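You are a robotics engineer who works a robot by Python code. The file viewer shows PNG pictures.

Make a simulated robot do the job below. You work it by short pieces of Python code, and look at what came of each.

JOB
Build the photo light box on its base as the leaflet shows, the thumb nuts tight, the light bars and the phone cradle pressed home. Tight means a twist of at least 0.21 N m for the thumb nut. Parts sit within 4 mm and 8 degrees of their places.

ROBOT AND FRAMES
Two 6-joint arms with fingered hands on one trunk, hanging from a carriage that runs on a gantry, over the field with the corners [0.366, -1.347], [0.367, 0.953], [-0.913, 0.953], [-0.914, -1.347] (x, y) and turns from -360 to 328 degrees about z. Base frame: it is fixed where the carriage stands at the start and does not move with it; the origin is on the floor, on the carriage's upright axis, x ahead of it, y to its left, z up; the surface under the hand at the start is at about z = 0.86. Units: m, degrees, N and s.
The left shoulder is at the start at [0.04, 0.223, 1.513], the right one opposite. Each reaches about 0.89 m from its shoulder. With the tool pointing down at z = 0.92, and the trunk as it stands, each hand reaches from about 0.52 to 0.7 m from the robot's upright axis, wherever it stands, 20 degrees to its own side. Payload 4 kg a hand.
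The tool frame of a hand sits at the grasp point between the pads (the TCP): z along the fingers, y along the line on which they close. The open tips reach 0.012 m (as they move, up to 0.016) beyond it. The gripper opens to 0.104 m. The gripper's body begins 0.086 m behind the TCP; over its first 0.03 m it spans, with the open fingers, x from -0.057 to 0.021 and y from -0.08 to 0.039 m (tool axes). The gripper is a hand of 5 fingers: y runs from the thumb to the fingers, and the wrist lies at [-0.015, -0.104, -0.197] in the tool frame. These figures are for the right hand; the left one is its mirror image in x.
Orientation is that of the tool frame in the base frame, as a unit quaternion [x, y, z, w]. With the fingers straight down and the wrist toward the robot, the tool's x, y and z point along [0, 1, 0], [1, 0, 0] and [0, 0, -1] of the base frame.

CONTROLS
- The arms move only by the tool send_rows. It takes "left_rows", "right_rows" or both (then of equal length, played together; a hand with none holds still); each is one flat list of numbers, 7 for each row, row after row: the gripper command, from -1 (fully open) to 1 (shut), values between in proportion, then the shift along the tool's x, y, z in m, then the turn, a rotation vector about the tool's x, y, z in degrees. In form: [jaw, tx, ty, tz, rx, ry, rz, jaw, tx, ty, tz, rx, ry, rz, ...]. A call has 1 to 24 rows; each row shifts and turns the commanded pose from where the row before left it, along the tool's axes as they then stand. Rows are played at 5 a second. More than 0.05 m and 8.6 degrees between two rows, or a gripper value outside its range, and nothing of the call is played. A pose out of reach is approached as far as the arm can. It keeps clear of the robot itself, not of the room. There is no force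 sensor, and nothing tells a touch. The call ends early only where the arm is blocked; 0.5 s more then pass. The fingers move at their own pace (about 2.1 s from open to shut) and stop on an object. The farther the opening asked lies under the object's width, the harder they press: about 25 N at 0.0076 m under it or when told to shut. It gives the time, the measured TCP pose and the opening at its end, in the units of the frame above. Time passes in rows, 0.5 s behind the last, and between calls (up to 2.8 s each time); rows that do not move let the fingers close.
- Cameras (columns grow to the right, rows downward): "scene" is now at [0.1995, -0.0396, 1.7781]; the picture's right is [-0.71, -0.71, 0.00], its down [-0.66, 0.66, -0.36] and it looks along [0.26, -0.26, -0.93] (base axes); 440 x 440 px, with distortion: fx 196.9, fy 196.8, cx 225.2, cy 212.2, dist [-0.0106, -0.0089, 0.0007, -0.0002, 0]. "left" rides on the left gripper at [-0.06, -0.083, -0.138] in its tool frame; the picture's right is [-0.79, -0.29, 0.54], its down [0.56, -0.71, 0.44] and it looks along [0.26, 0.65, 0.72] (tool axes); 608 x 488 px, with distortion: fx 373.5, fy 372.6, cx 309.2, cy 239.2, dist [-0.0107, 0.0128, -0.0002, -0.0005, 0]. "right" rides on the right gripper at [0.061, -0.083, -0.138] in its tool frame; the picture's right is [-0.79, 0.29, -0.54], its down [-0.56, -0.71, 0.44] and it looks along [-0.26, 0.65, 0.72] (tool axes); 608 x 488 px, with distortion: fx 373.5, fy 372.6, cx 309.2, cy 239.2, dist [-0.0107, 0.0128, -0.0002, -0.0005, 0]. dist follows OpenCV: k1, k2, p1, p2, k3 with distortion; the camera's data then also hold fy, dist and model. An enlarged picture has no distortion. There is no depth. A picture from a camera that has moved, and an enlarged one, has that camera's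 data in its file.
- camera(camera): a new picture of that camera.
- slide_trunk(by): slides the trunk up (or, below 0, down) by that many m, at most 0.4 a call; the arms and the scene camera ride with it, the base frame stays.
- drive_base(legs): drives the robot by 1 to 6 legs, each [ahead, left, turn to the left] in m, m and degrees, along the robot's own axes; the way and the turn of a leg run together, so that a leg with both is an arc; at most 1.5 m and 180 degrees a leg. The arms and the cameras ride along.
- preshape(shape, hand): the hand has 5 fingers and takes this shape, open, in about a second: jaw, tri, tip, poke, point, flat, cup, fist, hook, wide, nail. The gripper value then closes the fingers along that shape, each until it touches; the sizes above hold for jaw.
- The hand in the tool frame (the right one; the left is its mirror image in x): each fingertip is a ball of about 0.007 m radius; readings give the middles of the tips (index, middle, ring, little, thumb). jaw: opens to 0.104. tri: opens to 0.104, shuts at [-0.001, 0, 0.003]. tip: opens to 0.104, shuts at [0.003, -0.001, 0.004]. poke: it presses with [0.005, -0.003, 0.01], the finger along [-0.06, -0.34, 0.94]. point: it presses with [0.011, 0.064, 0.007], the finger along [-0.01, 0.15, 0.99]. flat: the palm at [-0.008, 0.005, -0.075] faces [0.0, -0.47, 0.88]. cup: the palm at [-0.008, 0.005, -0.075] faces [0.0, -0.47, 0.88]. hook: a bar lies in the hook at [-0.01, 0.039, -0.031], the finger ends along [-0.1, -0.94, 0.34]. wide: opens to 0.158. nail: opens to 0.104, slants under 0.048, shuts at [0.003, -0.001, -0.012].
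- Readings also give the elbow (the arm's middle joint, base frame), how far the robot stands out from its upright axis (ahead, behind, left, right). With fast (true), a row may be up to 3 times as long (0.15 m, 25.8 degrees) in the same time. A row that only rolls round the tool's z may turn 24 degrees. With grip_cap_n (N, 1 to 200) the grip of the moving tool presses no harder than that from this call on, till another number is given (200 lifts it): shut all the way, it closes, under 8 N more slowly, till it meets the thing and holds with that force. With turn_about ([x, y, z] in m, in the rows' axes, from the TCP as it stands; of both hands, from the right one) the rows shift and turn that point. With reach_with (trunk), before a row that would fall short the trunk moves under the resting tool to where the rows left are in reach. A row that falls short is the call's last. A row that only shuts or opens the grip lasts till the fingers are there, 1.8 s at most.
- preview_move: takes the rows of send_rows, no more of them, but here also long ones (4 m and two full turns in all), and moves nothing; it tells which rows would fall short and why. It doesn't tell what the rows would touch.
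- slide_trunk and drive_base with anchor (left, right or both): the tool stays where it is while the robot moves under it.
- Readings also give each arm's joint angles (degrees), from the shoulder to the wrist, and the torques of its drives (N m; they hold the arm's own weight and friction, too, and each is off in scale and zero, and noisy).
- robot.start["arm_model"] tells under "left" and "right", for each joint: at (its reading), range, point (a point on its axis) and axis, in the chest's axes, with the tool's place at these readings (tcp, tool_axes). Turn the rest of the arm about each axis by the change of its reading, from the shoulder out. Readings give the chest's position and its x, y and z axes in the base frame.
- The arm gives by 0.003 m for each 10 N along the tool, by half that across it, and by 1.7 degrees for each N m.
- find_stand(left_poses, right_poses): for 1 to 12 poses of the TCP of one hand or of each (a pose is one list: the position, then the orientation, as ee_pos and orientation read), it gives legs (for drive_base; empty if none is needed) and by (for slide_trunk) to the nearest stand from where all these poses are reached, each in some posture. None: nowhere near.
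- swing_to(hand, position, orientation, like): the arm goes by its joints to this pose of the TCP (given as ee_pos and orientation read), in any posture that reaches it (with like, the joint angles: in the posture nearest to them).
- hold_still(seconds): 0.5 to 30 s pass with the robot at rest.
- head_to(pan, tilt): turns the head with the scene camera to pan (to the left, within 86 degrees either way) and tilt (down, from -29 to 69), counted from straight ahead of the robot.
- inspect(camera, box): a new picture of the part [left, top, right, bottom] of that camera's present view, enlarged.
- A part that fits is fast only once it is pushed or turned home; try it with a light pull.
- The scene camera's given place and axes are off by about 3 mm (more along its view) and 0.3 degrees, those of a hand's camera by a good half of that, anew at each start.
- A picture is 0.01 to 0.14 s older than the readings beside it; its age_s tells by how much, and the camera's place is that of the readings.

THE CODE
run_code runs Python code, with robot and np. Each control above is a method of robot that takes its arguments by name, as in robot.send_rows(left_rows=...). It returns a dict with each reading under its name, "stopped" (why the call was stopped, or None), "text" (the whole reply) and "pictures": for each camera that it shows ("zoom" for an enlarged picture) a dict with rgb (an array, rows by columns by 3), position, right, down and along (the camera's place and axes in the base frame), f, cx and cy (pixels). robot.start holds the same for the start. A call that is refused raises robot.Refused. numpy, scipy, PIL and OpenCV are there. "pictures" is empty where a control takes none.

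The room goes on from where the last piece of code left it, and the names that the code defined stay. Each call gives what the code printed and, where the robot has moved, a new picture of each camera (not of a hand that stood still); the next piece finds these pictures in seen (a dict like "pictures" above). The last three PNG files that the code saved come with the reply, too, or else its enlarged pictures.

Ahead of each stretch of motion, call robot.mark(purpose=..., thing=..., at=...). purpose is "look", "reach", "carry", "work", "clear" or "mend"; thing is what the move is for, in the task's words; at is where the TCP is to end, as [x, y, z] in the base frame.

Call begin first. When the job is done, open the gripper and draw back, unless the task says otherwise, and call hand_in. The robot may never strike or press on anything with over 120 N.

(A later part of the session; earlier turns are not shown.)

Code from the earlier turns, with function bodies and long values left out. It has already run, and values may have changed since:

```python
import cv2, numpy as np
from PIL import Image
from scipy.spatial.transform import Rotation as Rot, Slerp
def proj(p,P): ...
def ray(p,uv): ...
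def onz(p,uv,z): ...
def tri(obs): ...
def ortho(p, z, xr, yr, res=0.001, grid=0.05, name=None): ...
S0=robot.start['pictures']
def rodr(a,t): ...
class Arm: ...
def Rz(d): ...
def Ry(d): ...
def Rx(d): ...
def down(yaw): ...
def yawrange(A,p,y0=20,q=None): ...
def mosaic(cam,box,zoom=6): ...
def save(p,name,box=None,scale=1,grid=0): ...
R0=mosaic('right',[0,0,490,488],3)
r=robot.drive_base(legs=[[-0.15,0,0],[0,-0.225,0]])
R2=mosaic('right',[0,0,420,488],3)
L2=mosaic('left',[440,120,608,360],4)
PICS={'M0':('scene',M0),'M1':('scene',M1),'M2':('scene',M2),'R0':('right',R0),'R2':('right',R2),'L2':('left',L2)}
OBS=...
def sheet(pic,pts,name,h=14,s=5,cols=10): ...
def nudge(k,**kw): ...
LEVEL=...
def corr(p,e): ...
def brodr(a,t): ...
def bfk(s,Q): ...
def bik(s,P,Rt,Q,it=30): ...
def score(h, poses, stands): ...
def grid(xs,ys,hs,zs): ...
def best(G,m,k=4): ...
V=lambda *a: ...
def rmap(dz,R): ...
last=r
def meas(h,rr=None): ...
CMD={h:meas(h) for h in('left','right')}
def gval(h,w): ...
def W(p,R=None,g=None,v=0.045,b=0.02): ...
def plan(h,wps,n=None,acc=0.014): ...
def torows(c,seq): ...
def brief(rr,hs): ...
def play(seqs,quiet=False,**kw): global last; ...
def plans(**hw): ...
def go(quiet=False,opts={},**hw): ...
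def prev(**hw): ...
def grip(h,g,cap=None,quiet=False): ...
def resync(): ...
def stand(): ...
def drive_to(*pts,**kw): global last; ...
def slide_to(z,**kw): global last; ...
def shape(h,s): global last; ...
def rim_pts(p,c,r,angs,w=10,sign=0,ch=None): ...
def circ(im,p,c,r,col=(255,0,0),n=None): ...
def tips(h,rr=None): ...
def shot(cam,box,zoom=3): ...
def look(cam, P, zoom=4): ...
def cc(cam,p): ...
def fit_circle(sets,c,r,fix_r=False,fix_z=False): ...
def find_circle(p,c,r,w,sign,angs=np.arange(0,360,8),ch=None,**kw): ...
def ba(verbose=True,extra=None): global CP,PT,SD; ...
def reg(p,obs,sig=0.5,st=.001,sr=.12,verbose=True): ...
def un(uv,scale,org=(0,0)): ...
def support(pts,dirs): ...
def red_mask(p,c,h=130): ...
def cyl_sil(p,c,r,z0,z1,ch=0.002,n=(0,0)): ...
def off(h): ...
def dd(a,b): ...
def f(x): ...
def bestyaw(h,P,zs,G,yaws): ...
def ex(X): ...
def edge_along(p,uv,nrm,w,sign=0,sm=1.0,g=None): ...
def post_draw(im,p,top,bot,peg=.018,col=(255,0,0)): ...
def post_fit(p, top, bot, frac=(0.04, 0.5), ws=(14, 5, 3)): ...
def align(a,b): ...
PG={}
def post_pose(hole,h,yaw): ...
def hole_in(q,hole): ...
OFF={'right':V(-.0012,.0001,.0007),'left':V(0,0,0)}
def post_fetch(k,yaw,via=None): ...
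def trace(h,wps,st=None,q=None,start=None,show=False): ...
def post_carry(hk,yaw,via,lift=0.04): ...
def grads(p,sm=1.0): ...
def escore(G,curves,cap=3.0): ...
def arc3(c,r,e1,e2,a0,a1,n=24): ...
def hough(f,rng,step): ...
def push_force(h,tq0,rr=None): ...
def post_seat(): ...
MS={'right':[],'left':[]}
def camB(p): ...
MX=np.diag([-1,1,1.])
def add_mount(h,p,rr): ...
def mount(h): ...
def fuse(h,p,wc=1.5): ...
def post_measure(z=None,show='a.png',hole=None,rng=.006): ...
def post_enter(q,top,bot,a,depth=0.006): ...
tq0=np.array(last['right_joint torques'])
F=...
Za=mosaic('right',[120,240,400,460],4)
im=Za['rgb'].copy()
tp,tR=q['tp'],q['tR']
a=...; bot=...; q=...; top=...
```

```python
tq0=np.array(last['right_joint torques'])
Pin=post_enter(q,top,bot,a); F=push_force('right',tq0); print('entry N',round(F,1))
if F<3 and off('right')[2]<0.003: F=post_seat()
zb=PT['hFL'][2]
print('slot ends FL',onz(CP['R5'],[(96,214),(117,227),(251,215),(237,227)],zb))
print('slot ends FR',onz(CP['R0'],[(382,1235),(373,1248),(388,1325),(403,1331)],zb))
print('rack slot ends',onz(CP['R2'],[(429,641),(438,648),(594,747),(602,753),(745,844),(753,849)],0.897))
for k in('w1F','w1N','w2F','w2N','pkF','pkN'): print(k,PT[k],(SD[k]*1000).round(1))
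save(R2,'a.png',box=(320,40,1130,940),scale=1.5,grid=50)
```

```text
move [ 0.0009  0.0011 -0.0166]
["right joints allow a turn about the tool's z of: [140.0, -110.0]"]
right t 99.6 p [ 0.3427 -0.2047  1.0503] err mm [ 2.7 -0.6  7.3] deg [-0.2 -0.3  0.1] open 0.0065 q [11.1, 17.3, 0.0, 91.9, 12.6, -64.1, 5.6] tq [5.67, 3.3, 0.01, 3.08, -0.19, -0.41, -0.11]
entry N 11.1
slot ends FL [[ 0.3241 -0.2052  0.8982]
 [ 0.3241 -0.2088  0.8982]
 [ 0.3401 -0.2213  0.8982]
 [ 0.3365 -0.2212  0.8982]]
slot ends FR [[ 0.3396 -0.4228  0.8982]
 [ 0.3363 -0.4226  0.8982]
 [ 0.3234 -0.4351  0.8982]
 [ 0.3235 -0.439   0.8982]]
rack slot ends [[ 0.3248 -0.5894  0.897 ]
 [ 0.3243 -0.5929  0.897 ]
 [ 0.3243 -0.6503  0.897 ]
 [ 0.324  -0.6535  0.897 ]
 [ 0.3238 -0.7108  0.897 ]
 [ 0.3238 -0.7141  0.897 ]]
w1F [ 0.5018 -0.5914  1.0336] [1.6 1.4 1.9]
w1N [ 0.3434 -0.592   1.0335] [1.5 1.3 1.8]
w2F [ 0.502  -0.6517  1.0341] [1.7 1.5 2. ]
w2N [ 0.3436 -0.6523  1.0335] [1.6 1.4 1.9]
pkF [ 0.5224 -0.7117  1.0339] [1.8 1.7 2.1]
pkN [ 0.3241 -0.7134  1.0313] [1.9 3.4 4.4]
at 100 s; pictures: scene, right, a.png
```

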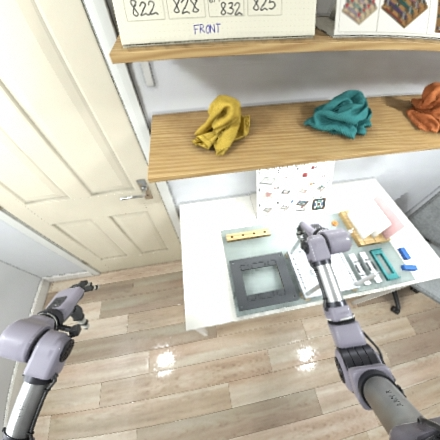

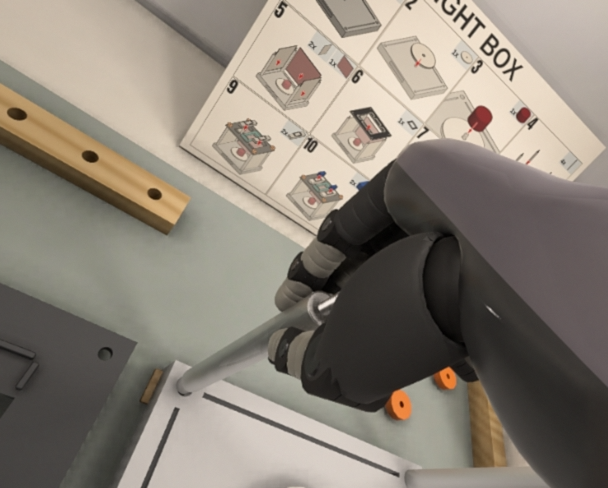

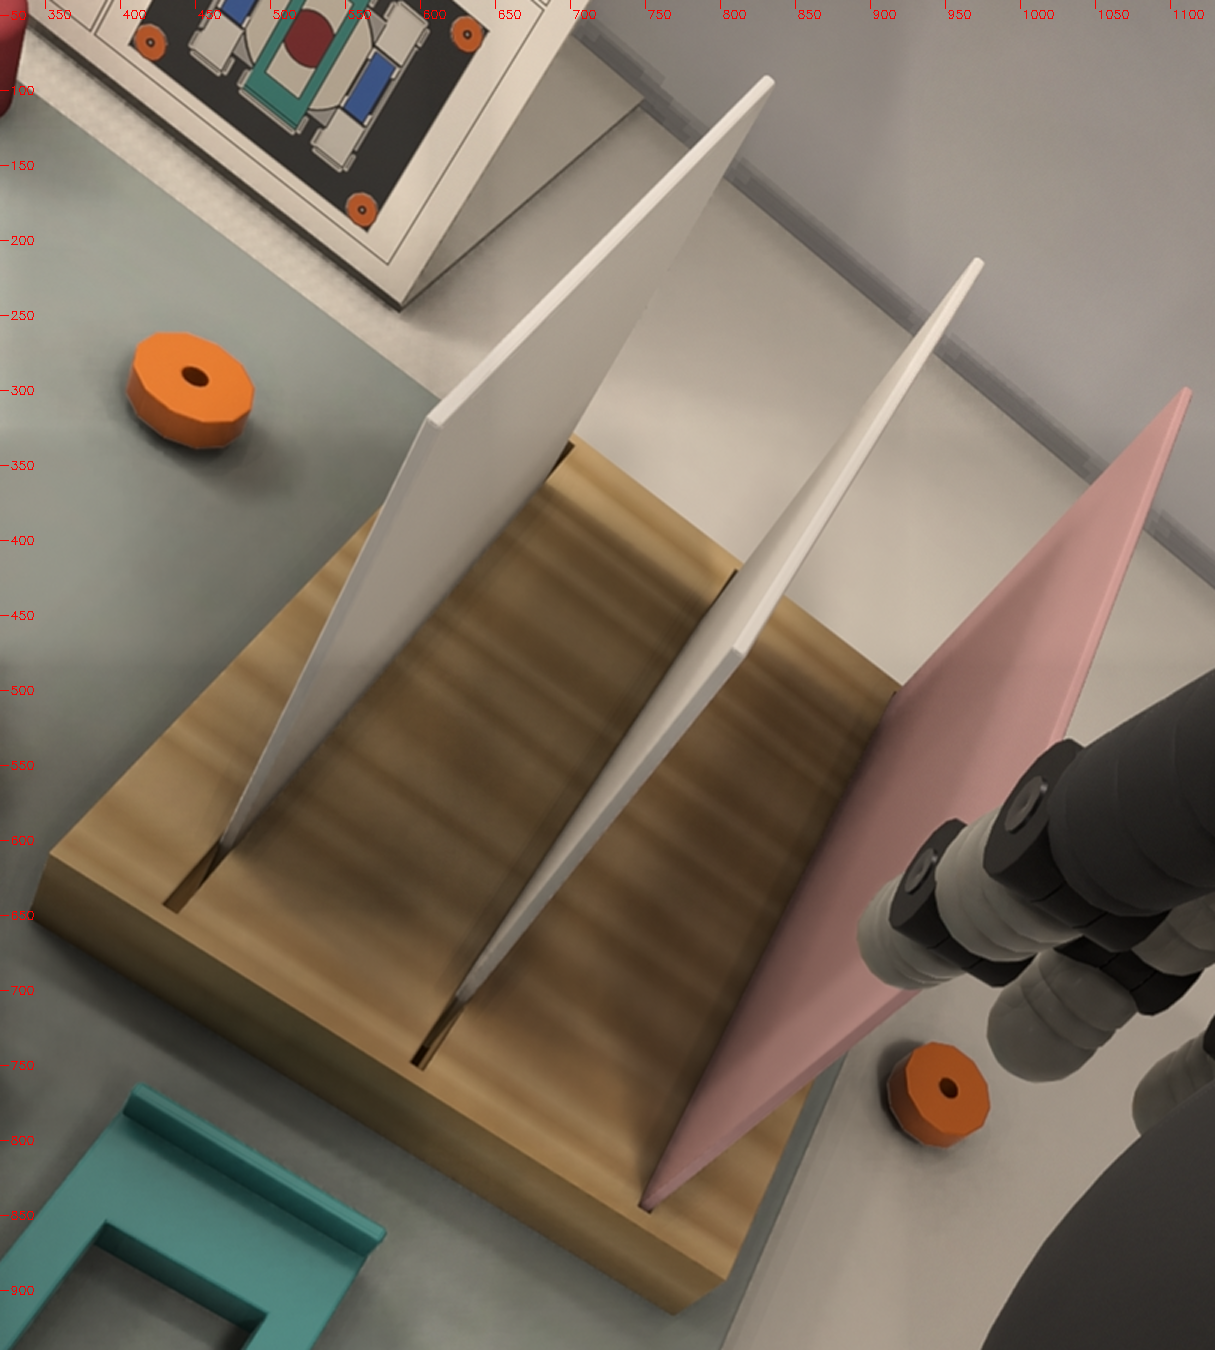

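```python
Zc=mosaic('right',[140,340,240,430],6); save(Zc,'a.png',scale=2,grid=50)
zs=cc('scene',look('scene',PT['hFL']+V(0,0,.02),6)); save(zs,'b.png',box=(140,140,300,300),scale=5)
print(last['right_fingertips'])
```

```text
[[0.0062, 0.0101, 0.0037], [-0.0103, 0.0074, 0.0041], [-0.0263, -0.0039, -0.0664], [-0.0428, -0.0086, -0.0702], [0.0008, -0.0126, 0.0026]]
at 100 s; pictures: a.png, b.png
```

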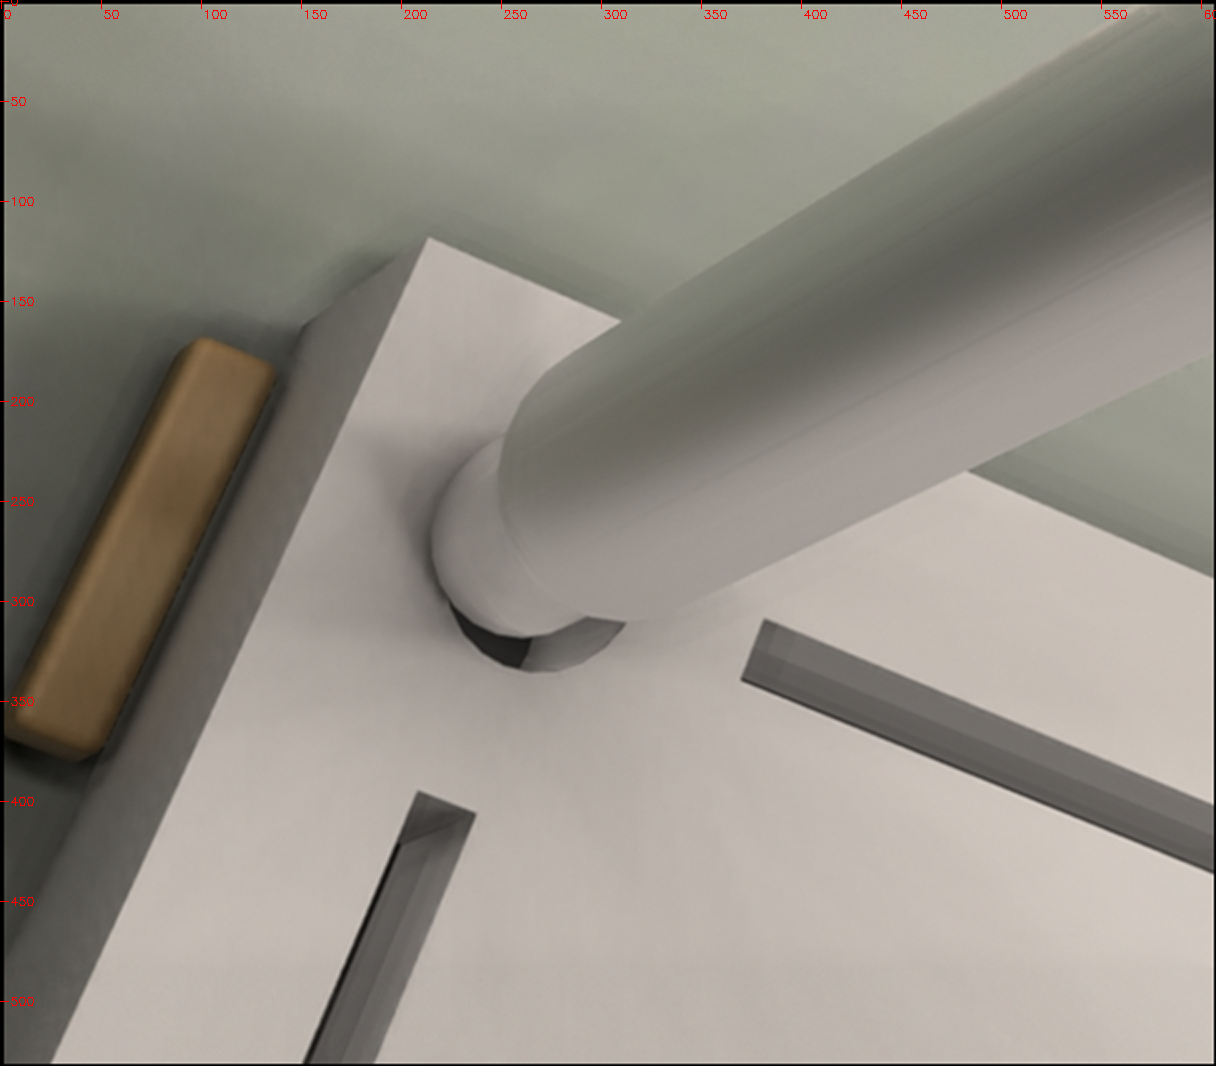

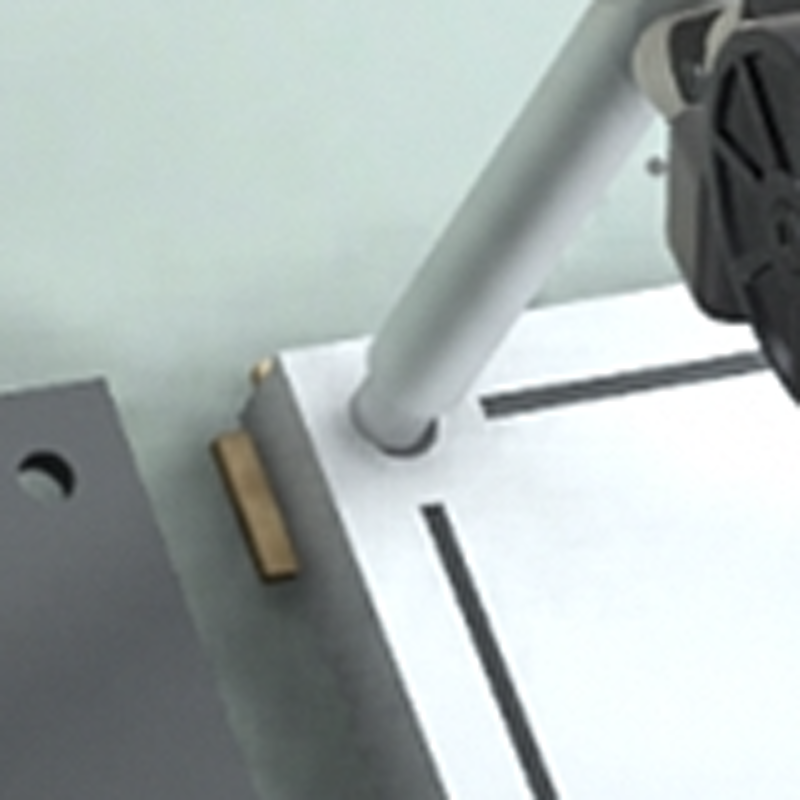

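```python
q=cc('right',Zc); d=onz(q,(270,288),zb)-onz(q,(262,272),zb); print(d)
robot.mark(purpose='mend',thing='post',at=[0.338,-0.206,1.032])
p=CMD['right'][0]
go(right=[W(p+V(0,0,0.008),v=.005,b=.001),W(p+d*0.7+V(0,0,0.009),v=.003)])
Zc=mosaic('right',[140,340,240,430],6); save(Zc,'b.png',scale=2,grid=50,box=(100,150,450,450))
q,top,bot,a=post_measure(hole=PT['hFL'])
```

```text
[-0.0013 -0.0017  0.    ]
["right joints allow a turn about the tool's z of: [150.0, -110.0]"]
right t 100.6 p [ 0.3386 -0.2037  1.0525] err mm [-0.4  1.6  0.5] deg [0.2 0.1 0.1] open 0.0061 q [10.9, 17.8, 0.0, 93.0, 13.1, -65.4, 5.9] tq [8.68, 4.54, -0.03, 7.87, -0.88, 1.11, 0.05]
in hand top [-0.0031  0.0004 -0.0154] bot [ 0.0009 -0.0054  0.1339] score 5.4 4.1 tilt deg [ 0.44 -0.57] peg tip [ 0.3366 -0.2053  0.9009]
hole seen, off the model by mm [-0.735  0.915] 0.58
at 101 s; pictures: scene, right, b.png, a.png
```

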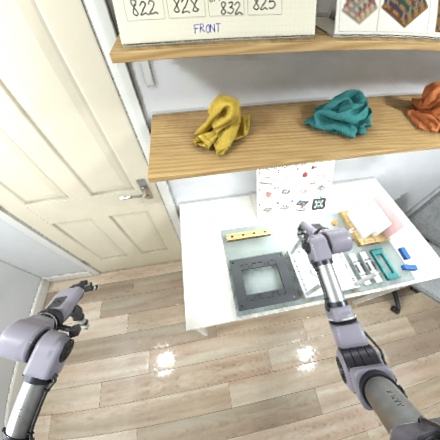

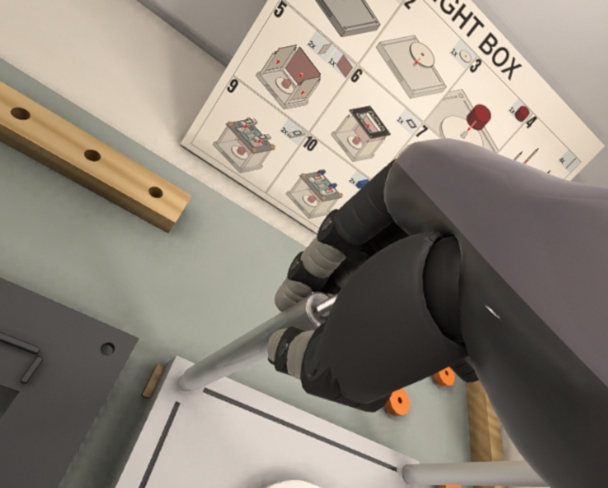

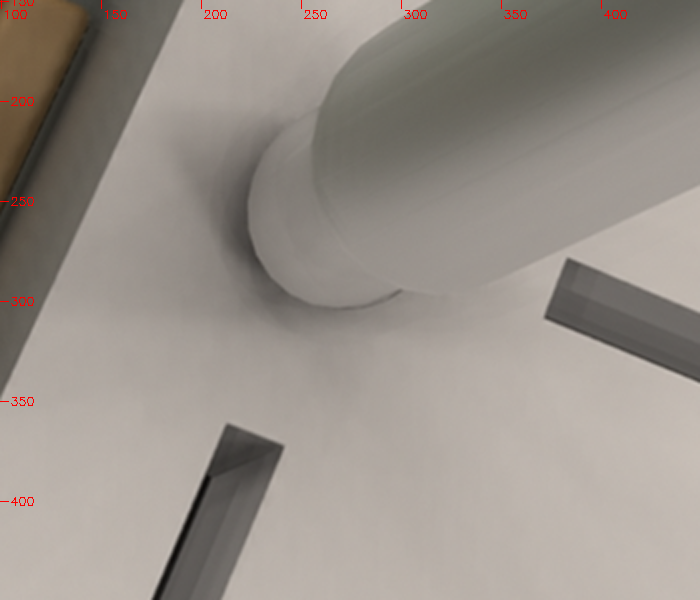

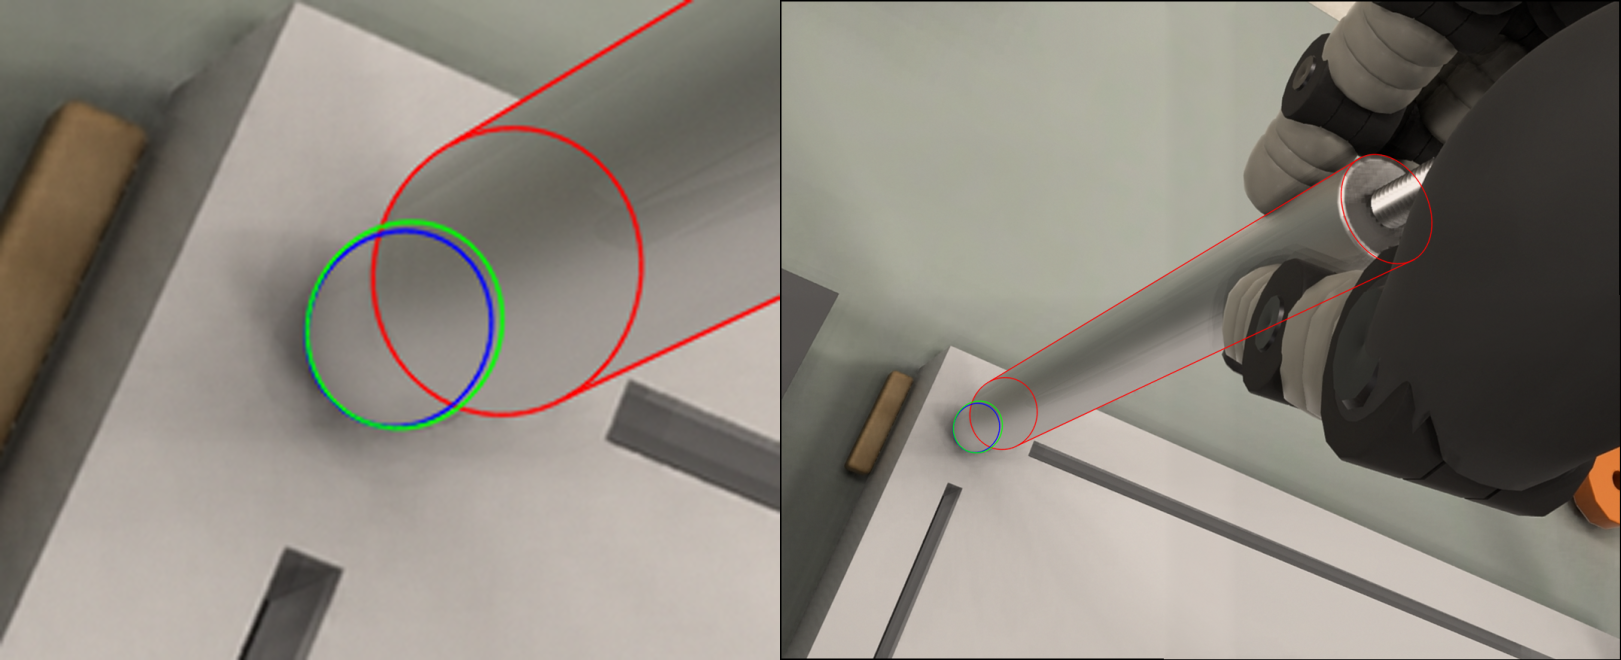

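```python
tq0=np.array(last['right_joint torques'])
Pin=CMD['right'][0]+V(.0009,-.0008,-.0027)
go(right=[W(Pin+V(0,0,.0022),v=.003,b=.0005),W(Pin-V(0,0,.004),v=.002)]); F=push_force('right',tq0); print('entry N',round(F,1))
Zc=mosaic('right',[140,340,240,430],6); save(Zc,'b.png',scale=2,grid=50,box=(100,150,450,450))
if F<3 and off('right')[2]<0.003: F=post_seat()
```

```text
["right joints allow a turn about the tool's z of: [140.0, -110.0]"]
right t 101.7 p [ 0.34   -0.2049  1.047 ] err mm [0.1 1.2 1.7] deg [0.2 0.1 0.1] open 0.0061 q [11.0, 17.7, 0.0, 91.6, 13.2, -64.1, 5.6] tq [9.03, 4.26, 0.06, 7.17, -0.96, 1.33, 0.0]
entry N -0.7
["right joints allow a turn about the tool's z of: [140.0, -100.0]"]
right t 102.8 p [ 0.3395 -0.2053  1.0318] err mm [-0.4  0.8  3. ] deg [0.  0.1 0.1] open 0.0061 q [10.8, 17.0, 0.0, 89.2, 12.7, -61.5, 4.9] tq [8.19, 3.65, -0.2, 6.64, -0.79, 0.75, 0.0]
push N 3.2
at 103 s; pictures: scene, right, b.png, s.png
```

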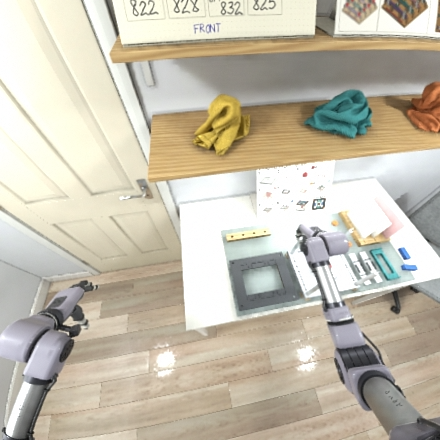

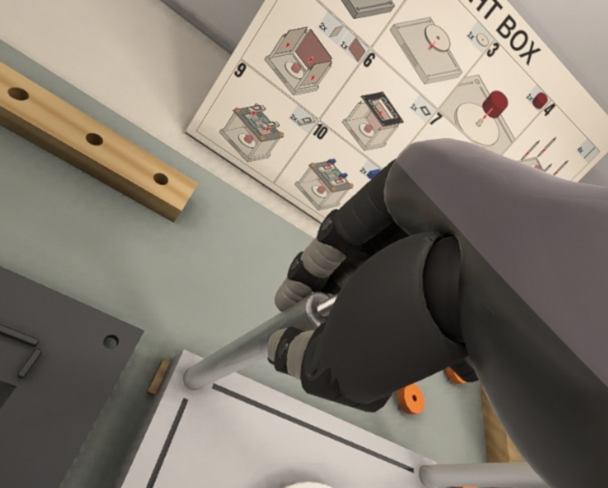

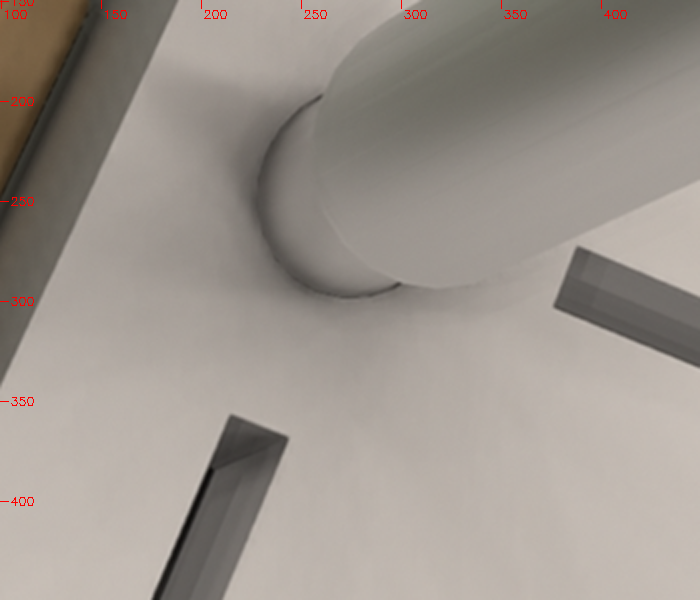

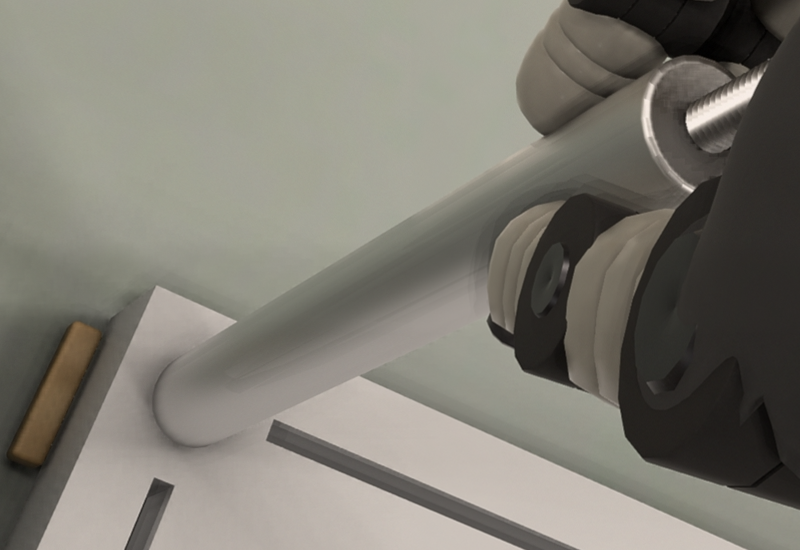

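```python
robot.mark(purpose='work',thing='post',at=[0.339,-0.205,1.033])
go(right=[W(Pin-V(0,0,0.0155),v=.003)]); print('N',round(push_force('right',tq0),1))
Zc=mosaic('right',[140,340,240,430],6); save(Zc,'b.png',scale=2,grid=50,box=(100,150,450,450))
```

```text
["right joints allow a turn about the tool's z of: [140.0, -100.0]"]
right t 103.5 p [ 0.3391 -0.2057  1.0341] err mm [-0.8  0.4  0.3] deg [0.  0.1 0.1] open 0.0061 q [10.7, 17.2, 0.0, 89.8, 12.8, -62.1, 5.2] tq [9.6, 4.32, -0.27, 7.41, -0.95, 1.08, -0.02]
N -0.1
at 104 s; pictures: scene, b.png
```

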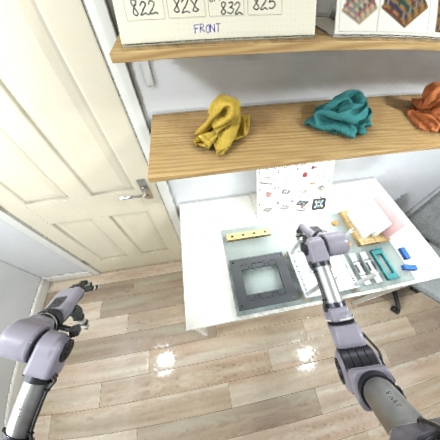

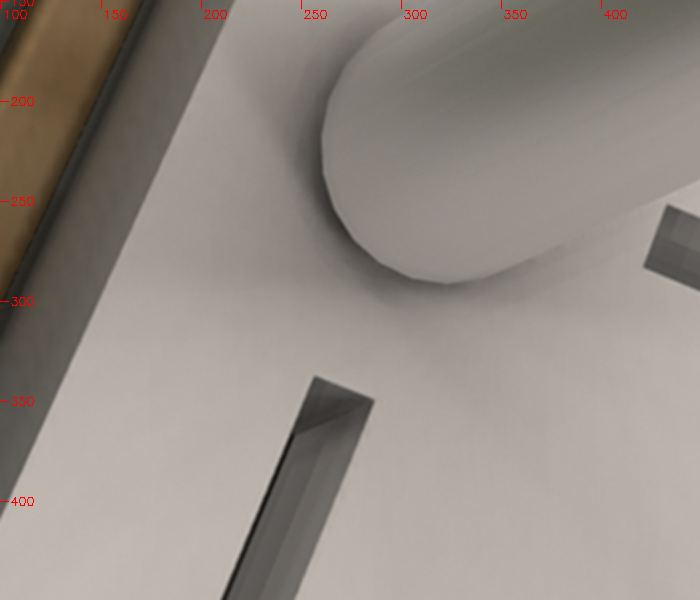

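```python
go(right=[W(Pin-V(0,0,0.0195),v=.003)],quiet=True)
robot.mark(purpose='clear',thing='post',at=[0.339,-0.205,1.095])
grip('right',gval('right',0.036),quiet=True)
G=grid(np.arange(-0.25,0.01,0.03),np.arange(-0.5,0.21,0.05),[0],[1.513,1.545])
for y in(90,-90):
    R=down(y); S_={}
    for k,yy in(('w1',-.592),('w2',-.652),('pk',-.712)): S_[k]=score('right',[(V(.4227,yy,1.015),R),(V(.4227,yy,1.06),R)],G)
    S_['L']=score('right',[(V(.243,-.207,1.025),R),(V(.243,-.25,1.09),R),(V(.243,-.50,1.09),R)],G)
    S_['R']=score('right',[(V(.243,-.437,1.025),R),(V(.243,-.5,1.06),R)],G)
    print('yaw',y)
    for k in S_: print('  ',k,best(G,S_[k],3))
    for a_,b_ in(('w1','L'),('w2','R')): print('  ',a_,b_,best(G,np.minimum(S_[a_],S_[b_]),3))
    mb=score('right',[(V(.338,-.322,1.025),down(0)),(V(.40,-.33,1.06),down(0))],G); print('   pk+back',best(G,np.minimum(S_['pk'],mb),3))
```

```text
yaw 90
   w1 [([-0.13, -0.45, 0.0, 1.545], 1.19), ([-0.16, -0.45, 0.0, 1.513], 1.14), ([-0.13, -0.4, 0.0, 1.545], 1.11)]
   w2 [([-0.13, -0.5, 0.0, 1.545], 1.17), ([-0.16, -0.5, 0.0, 1.513], 1.12), ([-0.13, -0.45, 0.0, 1.545], 1.1)]
   pk [([-0.13, -0.5, 0.0, 1.545], 1.1), ([-0.01, -0.3, 0.0, 1.545], 1.07), ([-0.01, -0.35, 0.0, 1.545], 1.05)]
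   L [([-0.1, 0.05, 0.0, 1.545], 1.04), ([-0.13, 0.05, 0.0, 1.545], 1.04), ([-0.13, 0.05, 0.0, 1.513], 0.97)]
   R [([-0.13, -0.1, 0.0, 1.545], 1.47), ([-0.1, -0.15, 0.0, 1.545], 1.44), ([-0.1, -0.1, 0.0, 1.545], 1.43)]
   w1 L [([-0.01, -0.1, 0.0, 1.545], 0.04), ([-0.04, -0.1, 0.0, 1.545], 0.02), ([-0.01, -0.1, 0.0, 1.513], -1.0)]
   w2 R [([-0.01, -0.2, 0.0, 1.545], 1.02), ([-0.01, -0.25, 0.0, 1.545], 0.99), ([-0.04, -0.25, 0.0, 1.545], 0.94)]
   pk+back [([-0.25, -0.5, 0.0, 1.513], -1.0), ([-0.25, -0.5, 0.0, 1.545], -1.0), ([-0.25, -0.45, 0.0, 1.513], -1.0)]
yaw -90
   w1 [([-0.01, -0.0, 0.0, 1.545], 1.84), ([-0.04, -0.05, 0.0, 1.545], 1.8), ([-0.04, -0.0, 0.0, 1.513], 1.77)]
   w2 [([-0.04, -0.1, 0.0, 1.545], 1.85), ([-0.01, -0.05, 0.0, 1.545], 1.79), ([-0.07, -0.15, 0.0, 1.545], 1.77)]
   pk [([-0.04, -0.15, 0.0, 1.545], 1.8), ([-0.07, -0.2, 0.0, 1.545], 1.79), ([-0.01, -0.15, 0.0, 1.545], 1.78)]
   L [([-0.25, 0.15, 0.0, 1.545], 1.17), ([-0.22, 0.2, 0.0, 1.545], 1.13), ([-0.22, 0.15, 0.0, 1.545], 1.05)]
   R [([-0.19, 0.1, 0.0, 1.545], 1.86), ([-0.22, 0.05, 0.0, 1.545], 1.85), ([-0.25, 0.05, 0.0, 1.545], 1.85)]
   w1 L [([-0.04, 0.1, 0.0, 1.545], 0.55), ([-0.07, 0.1, 0.0, 1.513], 0.45), ([-0.1, 0.05, 0.0, 1.545], 0.13)]
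   w2 R [([-0.01, -0.0, 0.0, 1.545], 1.28), ([-0.04, -0.0, 0.0, 1.545], 1.26), ([-0.01, -0.05, 0.0, 1.545], 1.21)]
   pk+back [([-0.01, -0.05, 0.0, 1.545], 1.44), ([-0.04, -0.05, 0.0, 1.513], 1.38), ([-0.01, -0.05, 0.0, 1.513], 1.24)]
at 106 s; pictures: scene, right
```

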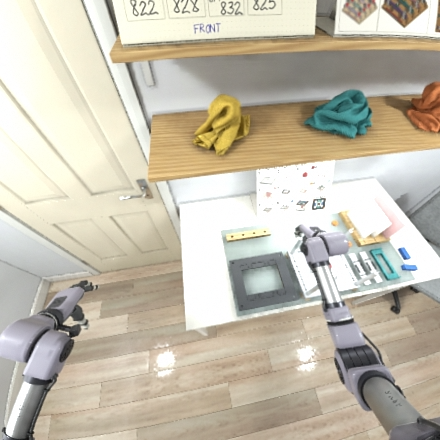

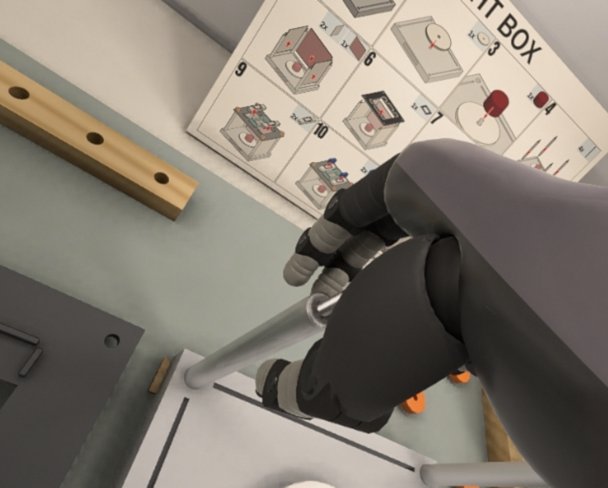

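```python
R=down(-90)
G=grid(np.arange(-0.16,0.05,0.02),np.arange(-0.04,0.2,0.03),[0,-10,-20,10],[1.513,1.545])
mp=score('right',[(V(.4227,-.592,1.015),R),(V(.4227,-.592,1.055),R)],G)
mt=score('right',[(V(.243,-.5,1.06),R),(V(.243,-.37,1.08),R),(V(.243,-.28,1.08),R),(V(.243,-.207,1.055),R)],G)
ml=score('right',[(V(.243,-.207,1.05),R),(V(.243,-.207,1.02),R)],G)
m=np.minimum(np.minimum(mp,mt),ml)
for j in np.argsort(-m)[:8]: print(G[j],mp[j].round(2),mt[j].round(2),ml[j].round(2))
k=np.nonzero(G[:,2]==0)[0]
for j in k[np.argsort(-m[k])[:6]]: print(G[j],mp[j].round(2),mt[j].round(2),ml[j].round(2))
k=np.nonzero((G[:,2]==0)&(G[:,3]==1.513))[0]
for j in k[np.argsort(-m[k])[:3]]: print(G[j],mp[j].round(2),mt[j].round(2),ml[j].round(2))
j=k[np.argmax(m[k])]
trace('right',[W((.4227,-.592,1.055)),W((.243,-.52,1.06)),W((.243,-.37,1.08)),W((.243,-.28,1.08)),W((.243,-.207,1.05)),W((.243,-.207,1.02))],st=G[j],q=V(20,30,60,0,-80,80),start=(V(.4227,-.592,1.015),R),show=True)
```

```text
[  0.04    0.17  -10.      1.513] 0.81 0.69 0.82
[-0.04   0.11   0.     1.545] 0.67 0.6 0.62
[-0.06   0.11   0.     1.513] 0.74 0.57 0.58
[-0.1    0.05  10.     1.545] 0.96 0.56 0.62
[-0.02   0.11   0.     1.545] 0.98 0.55 0.57
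[-0.12   0.05  10.     1.545] 0.63 0.55 0.71
[-0.1    0.08  10.     1.545] 0.57 0.51 1.02
[-0.08   0.05  10.     1.545] 1.17 0.5 0.52
[-0.04   0.11   0.     1.545] 0.67 0.6 0.62
[-0.06   0.11   0.     1.513] 0.74 0.57 0.58
[-0.02   0.11   0.     1.545] 0.98 0.55 0.57
[-0.     0.11   0.     1.545] 1.19 0.5 0.52
[-0.02   0.14   0.     1.545] 0.47 0.71 1.04
[-0.04   0.11   0.     1.513] 1.02 0.44 0.52
[-0.06   0.11   0.     1.513] 0.74 0.57 0.58
[-0.04   0.11   0.     1.513] 1.02 0.44 0.52
[-0.1    0.08   0.     1.513] 0.32 0.27 0.28
[ 0.423 -0.592  1.024] [ 33.  32.  36. -10. -63.  77.] 0.84
[ 0.421 -0.591  1.044] [ 31.  34.  44.  -8. -68.  76.] 1.03
[ 0.41  -0.587  1.055] [ 26.  35.  52.  -5. -73.  77.] 1.24
[ 0.379 -0.575  1.056] [ 16.  38.  66.  -0. -78.  80.] 1.49
[ 0.34  -0.559  1.057] [  4.  42.  79.   5. -82.  87.] 1.54
[ 0.3   -0.543  1.058] [ -8.  48.  91.  11. -84.  95.] 1.34
[ 0.264 -0.528  1.059] [-21.  55. 100.  16. -83. 106.] 0.99
[ 0.245 -0.513  1.061] [-28.  59. 106.  17. -83. 113.] 0.76
[ 0.243 -0.481  1.065] [-27.  55. 111.  14. -88. 113.] 0.8
[ 0.243 -0.439  1.071] [-24.  46. 115.   7. -96. 108.] 0.94
[ 0.243 -0.396  1.076] [ -20.   36.  119.   -3. -103.  101.] 0.79
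[ 0.243 -0.354  1.08 ] [ -16.   24.  121.  -14. -107.   92.] 0.54
[ 0.243 -0.311  1.08 ] [ -13.   12.  121.  -27. -107.   85.] 0.52
[ 0.243 -0.269  1.075] [ -12.    1.  120.  -38. -104.   79.] 0.72
[ 0.243 -0.232  1.06 ] [-13.  -9. 117. -46. -99.  78.] 0.97
[ 0.243 -0.211  1.048] [-13. -13. 115. -50. -95.  79.] 0.64
[ 0.243 -0.207  1.029] [-14. -13. 112. -50. -93.  82.] 0.64
[ 0.243 -0.207  1.02 ] [-14. -13. 110. -50. -92.  83.] 0.66
at 106 s; pictures: none, as the robot has not moved
```

```python
robot.mark(purpose='reach',thing='white panel',at=[0.4227,-0.592,1.09])
p=CMD['right'][0]; R=down(-90)
wp=[W(p+V(0,0,.065),b=.015),W((.274,-.517,1.095),R,g=gval('right',.034))]
print(trace('right',wp)); go(right=wp)
drive_to((-0.06,0.115)); OFF['right']=V(0,0,0)
R11=mosaic('right',[0,100,440,488],3); M11=mosaic('scene',[190,215,420,360])
save(R11,'a.png',grid=100); save(M11,'b.png',grid=100)
```

```text
{'n': 17, 'minm': np.float64(1.21), 'endm': np.float64(1.21), 'maxdq': np.float64(7.2), 'q': array([ 30.,  37.,  53.,  -4., -76.,  73.])}
["right joints allow a turn about the tool's z of: [30.0, -100.0]"]
right t 109.8 p [ 0.2734 -0.5157  1.0965] err mm [-0.6  1.3  1.5] deg [ 0.1 -0.2 -0. ] open 0.0332 q [29.8, 36.5, 0.0, 53.3, -4.2, -76.6, 73.6] tq [10.47, 9.04, -0.31, 5.81, -1.34, 0.24, 0.08]
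stand [-0.0608  0.1147 -0.0974  1.5146]
left t 111.4 p [0.3543 0.5153 1.0995] err mm [0. 0. 0.] deg [0. 0. 0.] open 0.1037 q [-16.8, 42.4, 0.0, 122.9, 26.3, -63.9, 24.1] tq [9.36, 11.45, -0.01, 8.36, -1.23, 0.72, 0.12]
right t 111.4 p [ 0.4216 -0.59    1.0964] err mm [0. 0. 0.] deg [0. 0. 0.] open 0.0332 q [29.8, 36.5, 0.0, 53.4, -4.2, -76.7, 73.6] tq [10.18, 9.0, -0.45, 6.3, -1.32, 0.46, 0.0]
at 111 s; pictures: scene, right, left, a.png, b.png
```

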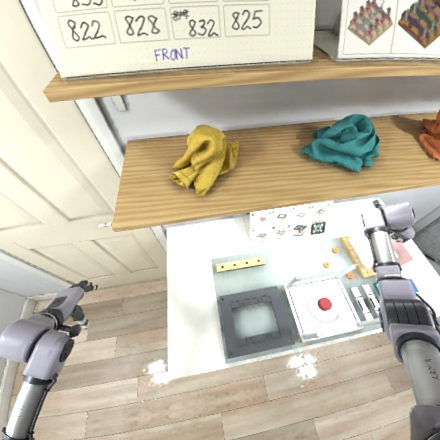

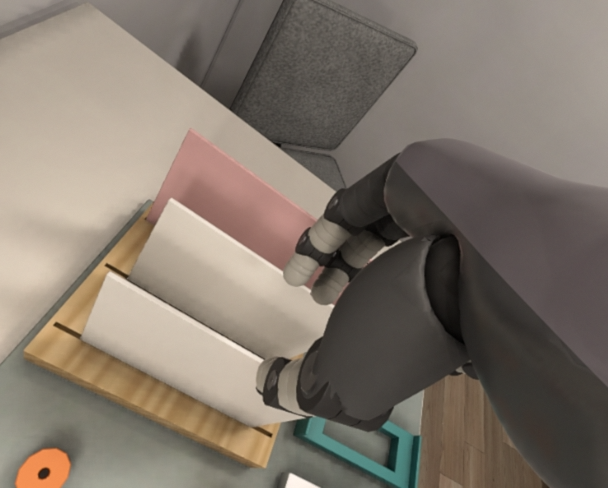

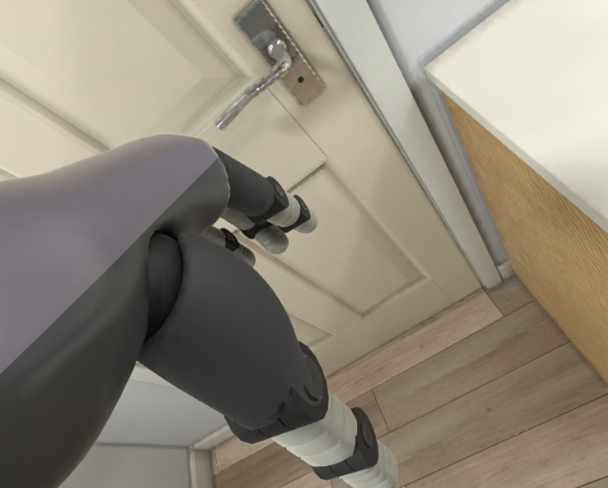

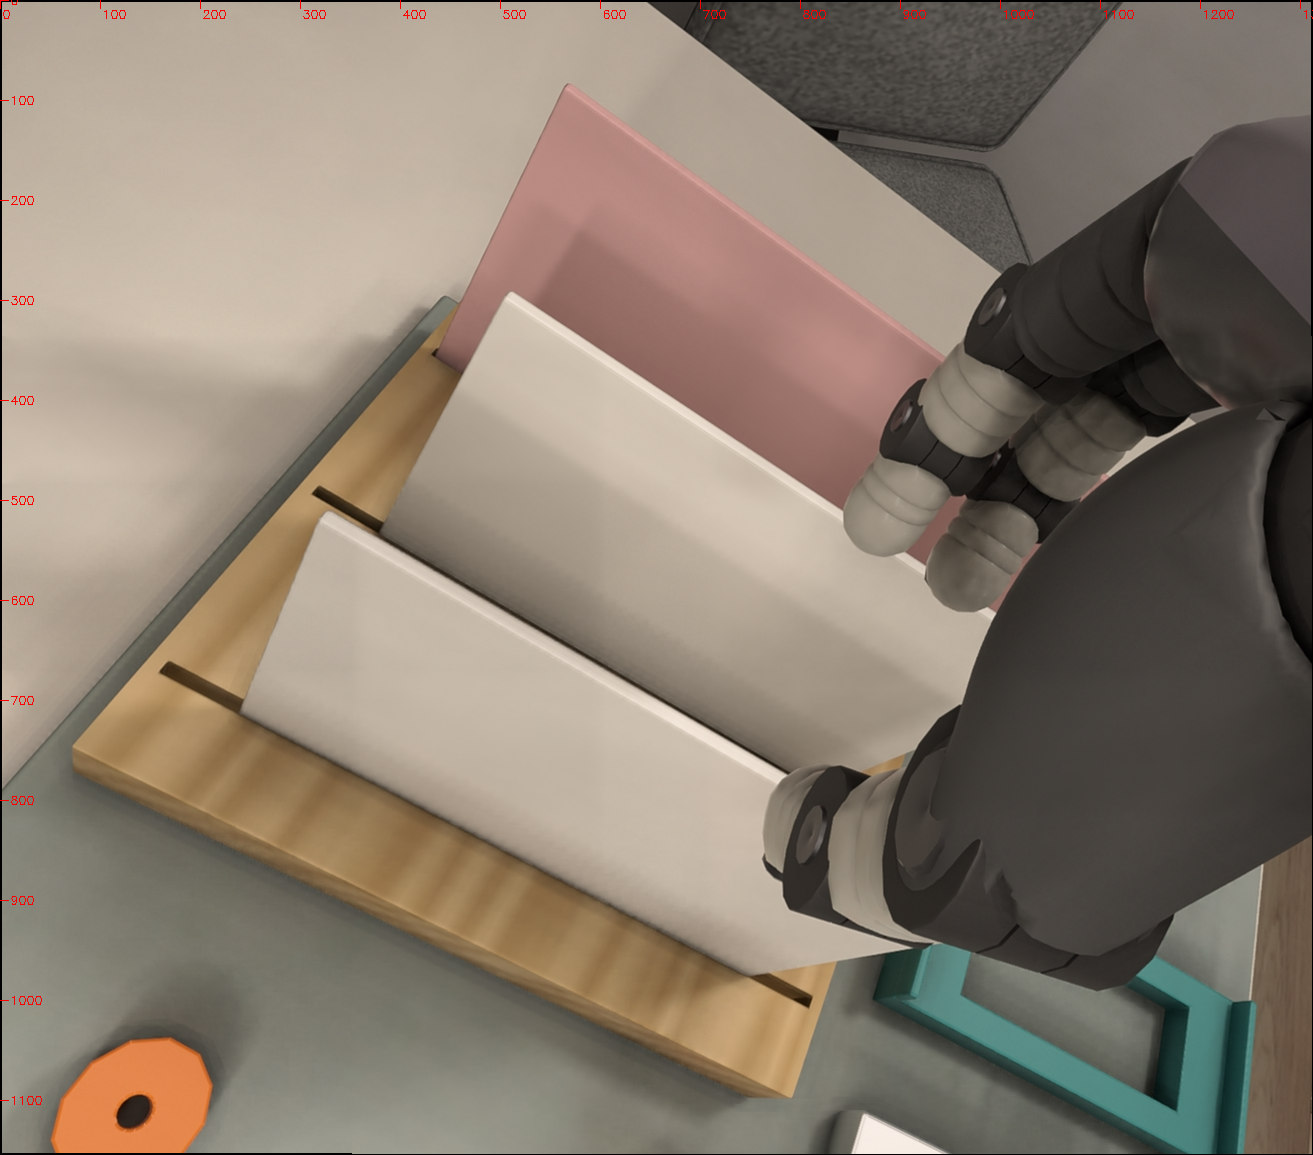

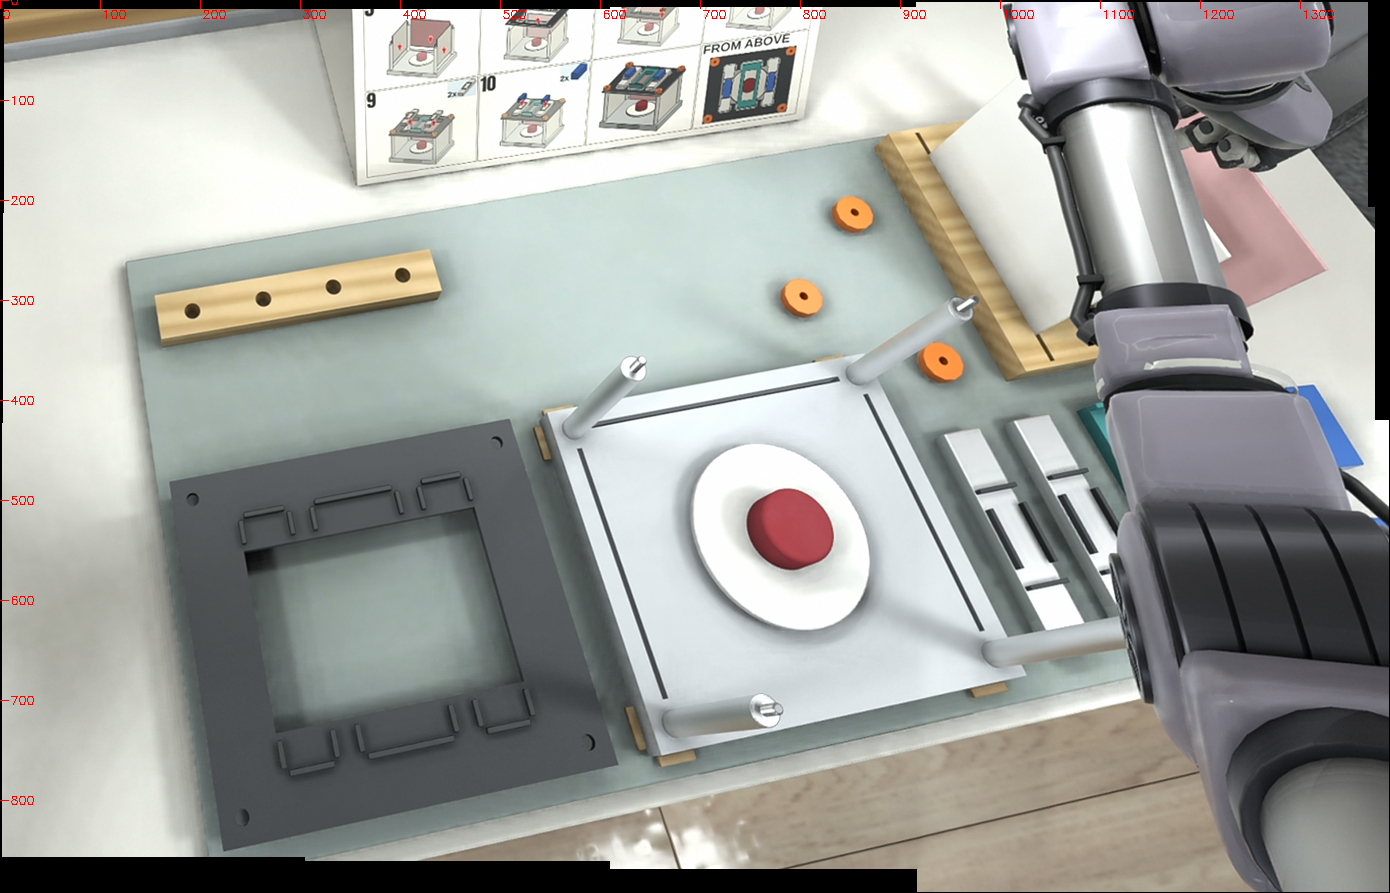

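```python
PICS['R11']=('right',R11); PICS['M11']=('scene',M11)
OBS['R11']=dict(nut2=(134,1111),w1F=(326,515),w2F=(510,296),pkF=(568,88),twFL=(963,996),twNL=(1177,1110),twNR=(1189,1007),b2FR=(863,1113),s1a=(809,1007),s1b=(812,996),raNL=(792,1096))
OBS['R2'].update(s1a=(429,641),s1b=(438,648),raNL=(354,608))
OBS['M11']=dict(lFL=(192,498),lFR=(496.5,441.5),lNR=(588.5,742),lNL=(242.5,817),kFL=(170,481),kFR=(510,418.5),kNR=(618,764.5),kNL=(223,851),nut1=(803.5,296),nut2=(854.5,212),nut3=(943,360.5),cFL=(545,413),cNR=(1026,674),pkN=(1326,269),mFL=(126,262))
LEVEL.append(['s1a','s1b','raNL']); LEVEL.append(['w1F','w1N','w2F','w2N','pkF','pkN'])
ba(extra=ex)
for k in('w1F','w1N','w2F','w2N','pkF','pkN','s1a','s1b','hFL','hNR','pin'): print(k,PT[k],(SD[k]*1000).round(1))
q=CP['R11']; print('panel at slot',onz(q,[(240,712),(748,974)],PT['s1a'][2]),'slot far',onz(q,[(159,671),(168,661)],PT['s1a'][2]))
for k,uv in(('hFL',(643,360)),('hFR',(974,300)),('hNL',(778,709))): print(k,'stud',onz(CP['M11'],uv,1.0656),PT[k])
q=fuse('right',R11); print(q['tp'],CMD['right'][0],CP['R11']['position']-q['position'])
```

```text
scene t mm [-0.8  3.2 -1.3] r deg [-0.13 -0.09 -0.23] sd [1.  1.1 1.5]
left t mm [-1.8  0.4  2.5] r deg [ 0.02 -0.15  0.02] sd [1.1 1.1 1.7]
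right t mm [ 2.  -0.5  1.9] r deg [0.02 0.03 0.16] sd [0.9 0.8 1.2]
M0 E [ 0.3 -0.1  0.1] [ 0.01 -0.01 -0.01] rms 0.44 {}
M1 E [-0.   0.2  0. ] [-0.01 -0.   -0.03] rms 0.47 {}
M2 E [-0.2  0.1  0.2] [-0.02 -0.02 -0.01] rms 0.45 {}
R0 E [-0.2 -0.3  0.1] [ 0.02 -0.01  0.02] rms 0.62 {}
R2 E [ 0.6  0.2 -0. ] [-0.06  0.05  0.04] rms 0.66 {}
L2 E [-0.5  0.1  0.3] [ 0.01 -0.07  0.01] rms 0.63 {}
R3 E [-0.2  0.1  0.5] [-0.    0.    0.02] rms 0.57 {}
M3 E [-0.1 -0.2 -0.4] [-0.01  0.   -0.  ] rms 0.43 {}
R4 E [ 0.8  1.2 -0.2] [-0.06  0.04 -0.01] rms 1.10 {}
R5 E [-0.4 -0.7 -0.4] [ 0.05 -0.04  0.01] rms 0.28 {}
R6 E [-0.2 -0.4  0. ] [-0.   -0.03  0.  ] rms 0.53 {}
R8 E [ 0.1 -0.3 -0.1] [ 0.05 -0.01  0.  ] rms 0.38 {}
R10 E [0.1 0.3 0. ] [-0.04  0.   -0.01] rms 0.35 {}
M10 E [0.1 0.1 0.1] [0.02 0.   0.01] rms 0.75 {'w2F': [3.6, 0.3]}
R11 E [-0.1 -0.1  0.4] [ 0.05  0.   -0.01] rms 0.82 {}
M11 E [-0.2  0.1 -0.1] [-0.01  0.01  0.01] rms 0.47 {}
iters 4 chi2 164.3 n 560
w1F [ 0.5024 -0.5911  1.0337] [0.8 0.9 1.6]
w1N [ 0.3438 -0.5914  1.0337] [0.9 0.9 1.6]
w2F [ 0.5025 -0.6514  1.0337] [0.9 1.  1.6]
w2N [ 0.344  -0.6516  1.0337] [0.9 0.9 1.6]
pkF [ 0.5227 -0.7112  1.0337] [0.9 1.1 1.6]
pkN [ 0.3239 -0.7111  1.0337] [0.9 1.1 1.6]
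s1a [ 0.3227 -0.5895  0.901 ] [0.8 0.7 1.5]
s1b [ 0.3227 -0.5927  0.9009] [0.8 0.7 1.5]
hFL [ 0.3388 -0.2065  0.8981] [0.7 0.7 1.4]
hNR [ 0.1486 -0.4365  0.8982] [0.7 0.7 1.5]
pin [ 0.2437 -0.3212  0.9249] [0.7 0.8 2.1]
panel at slot [[ 0.5027 -0.5898  0.901 ]
 [ 0.3448 -0.5899  0.901 ]] slot far [[ 0.5242 -0.5896  0.901 ]
 [ 0.5241 -0.5927  0.901 ]]
hFL stud [ 0.3386 -0.2074  1.0656] [ 0.3388 -0.2065  0.8981]
hFR stud [ 0.3382 -0.4353  1.0656] [ 0.3386 -0.4365  0.8982]
hNL stud [ 0.1485 -0.2065  1.0656] [ 0.1489 -0.2065  0.8981]
[ 0.4215 -0.59    1.0965] [ 0.4216 -0.59    1.0964] [-0.0002 -0.0002  0.    ]
at 111 s; pictures: none, as the robot has not moved
```

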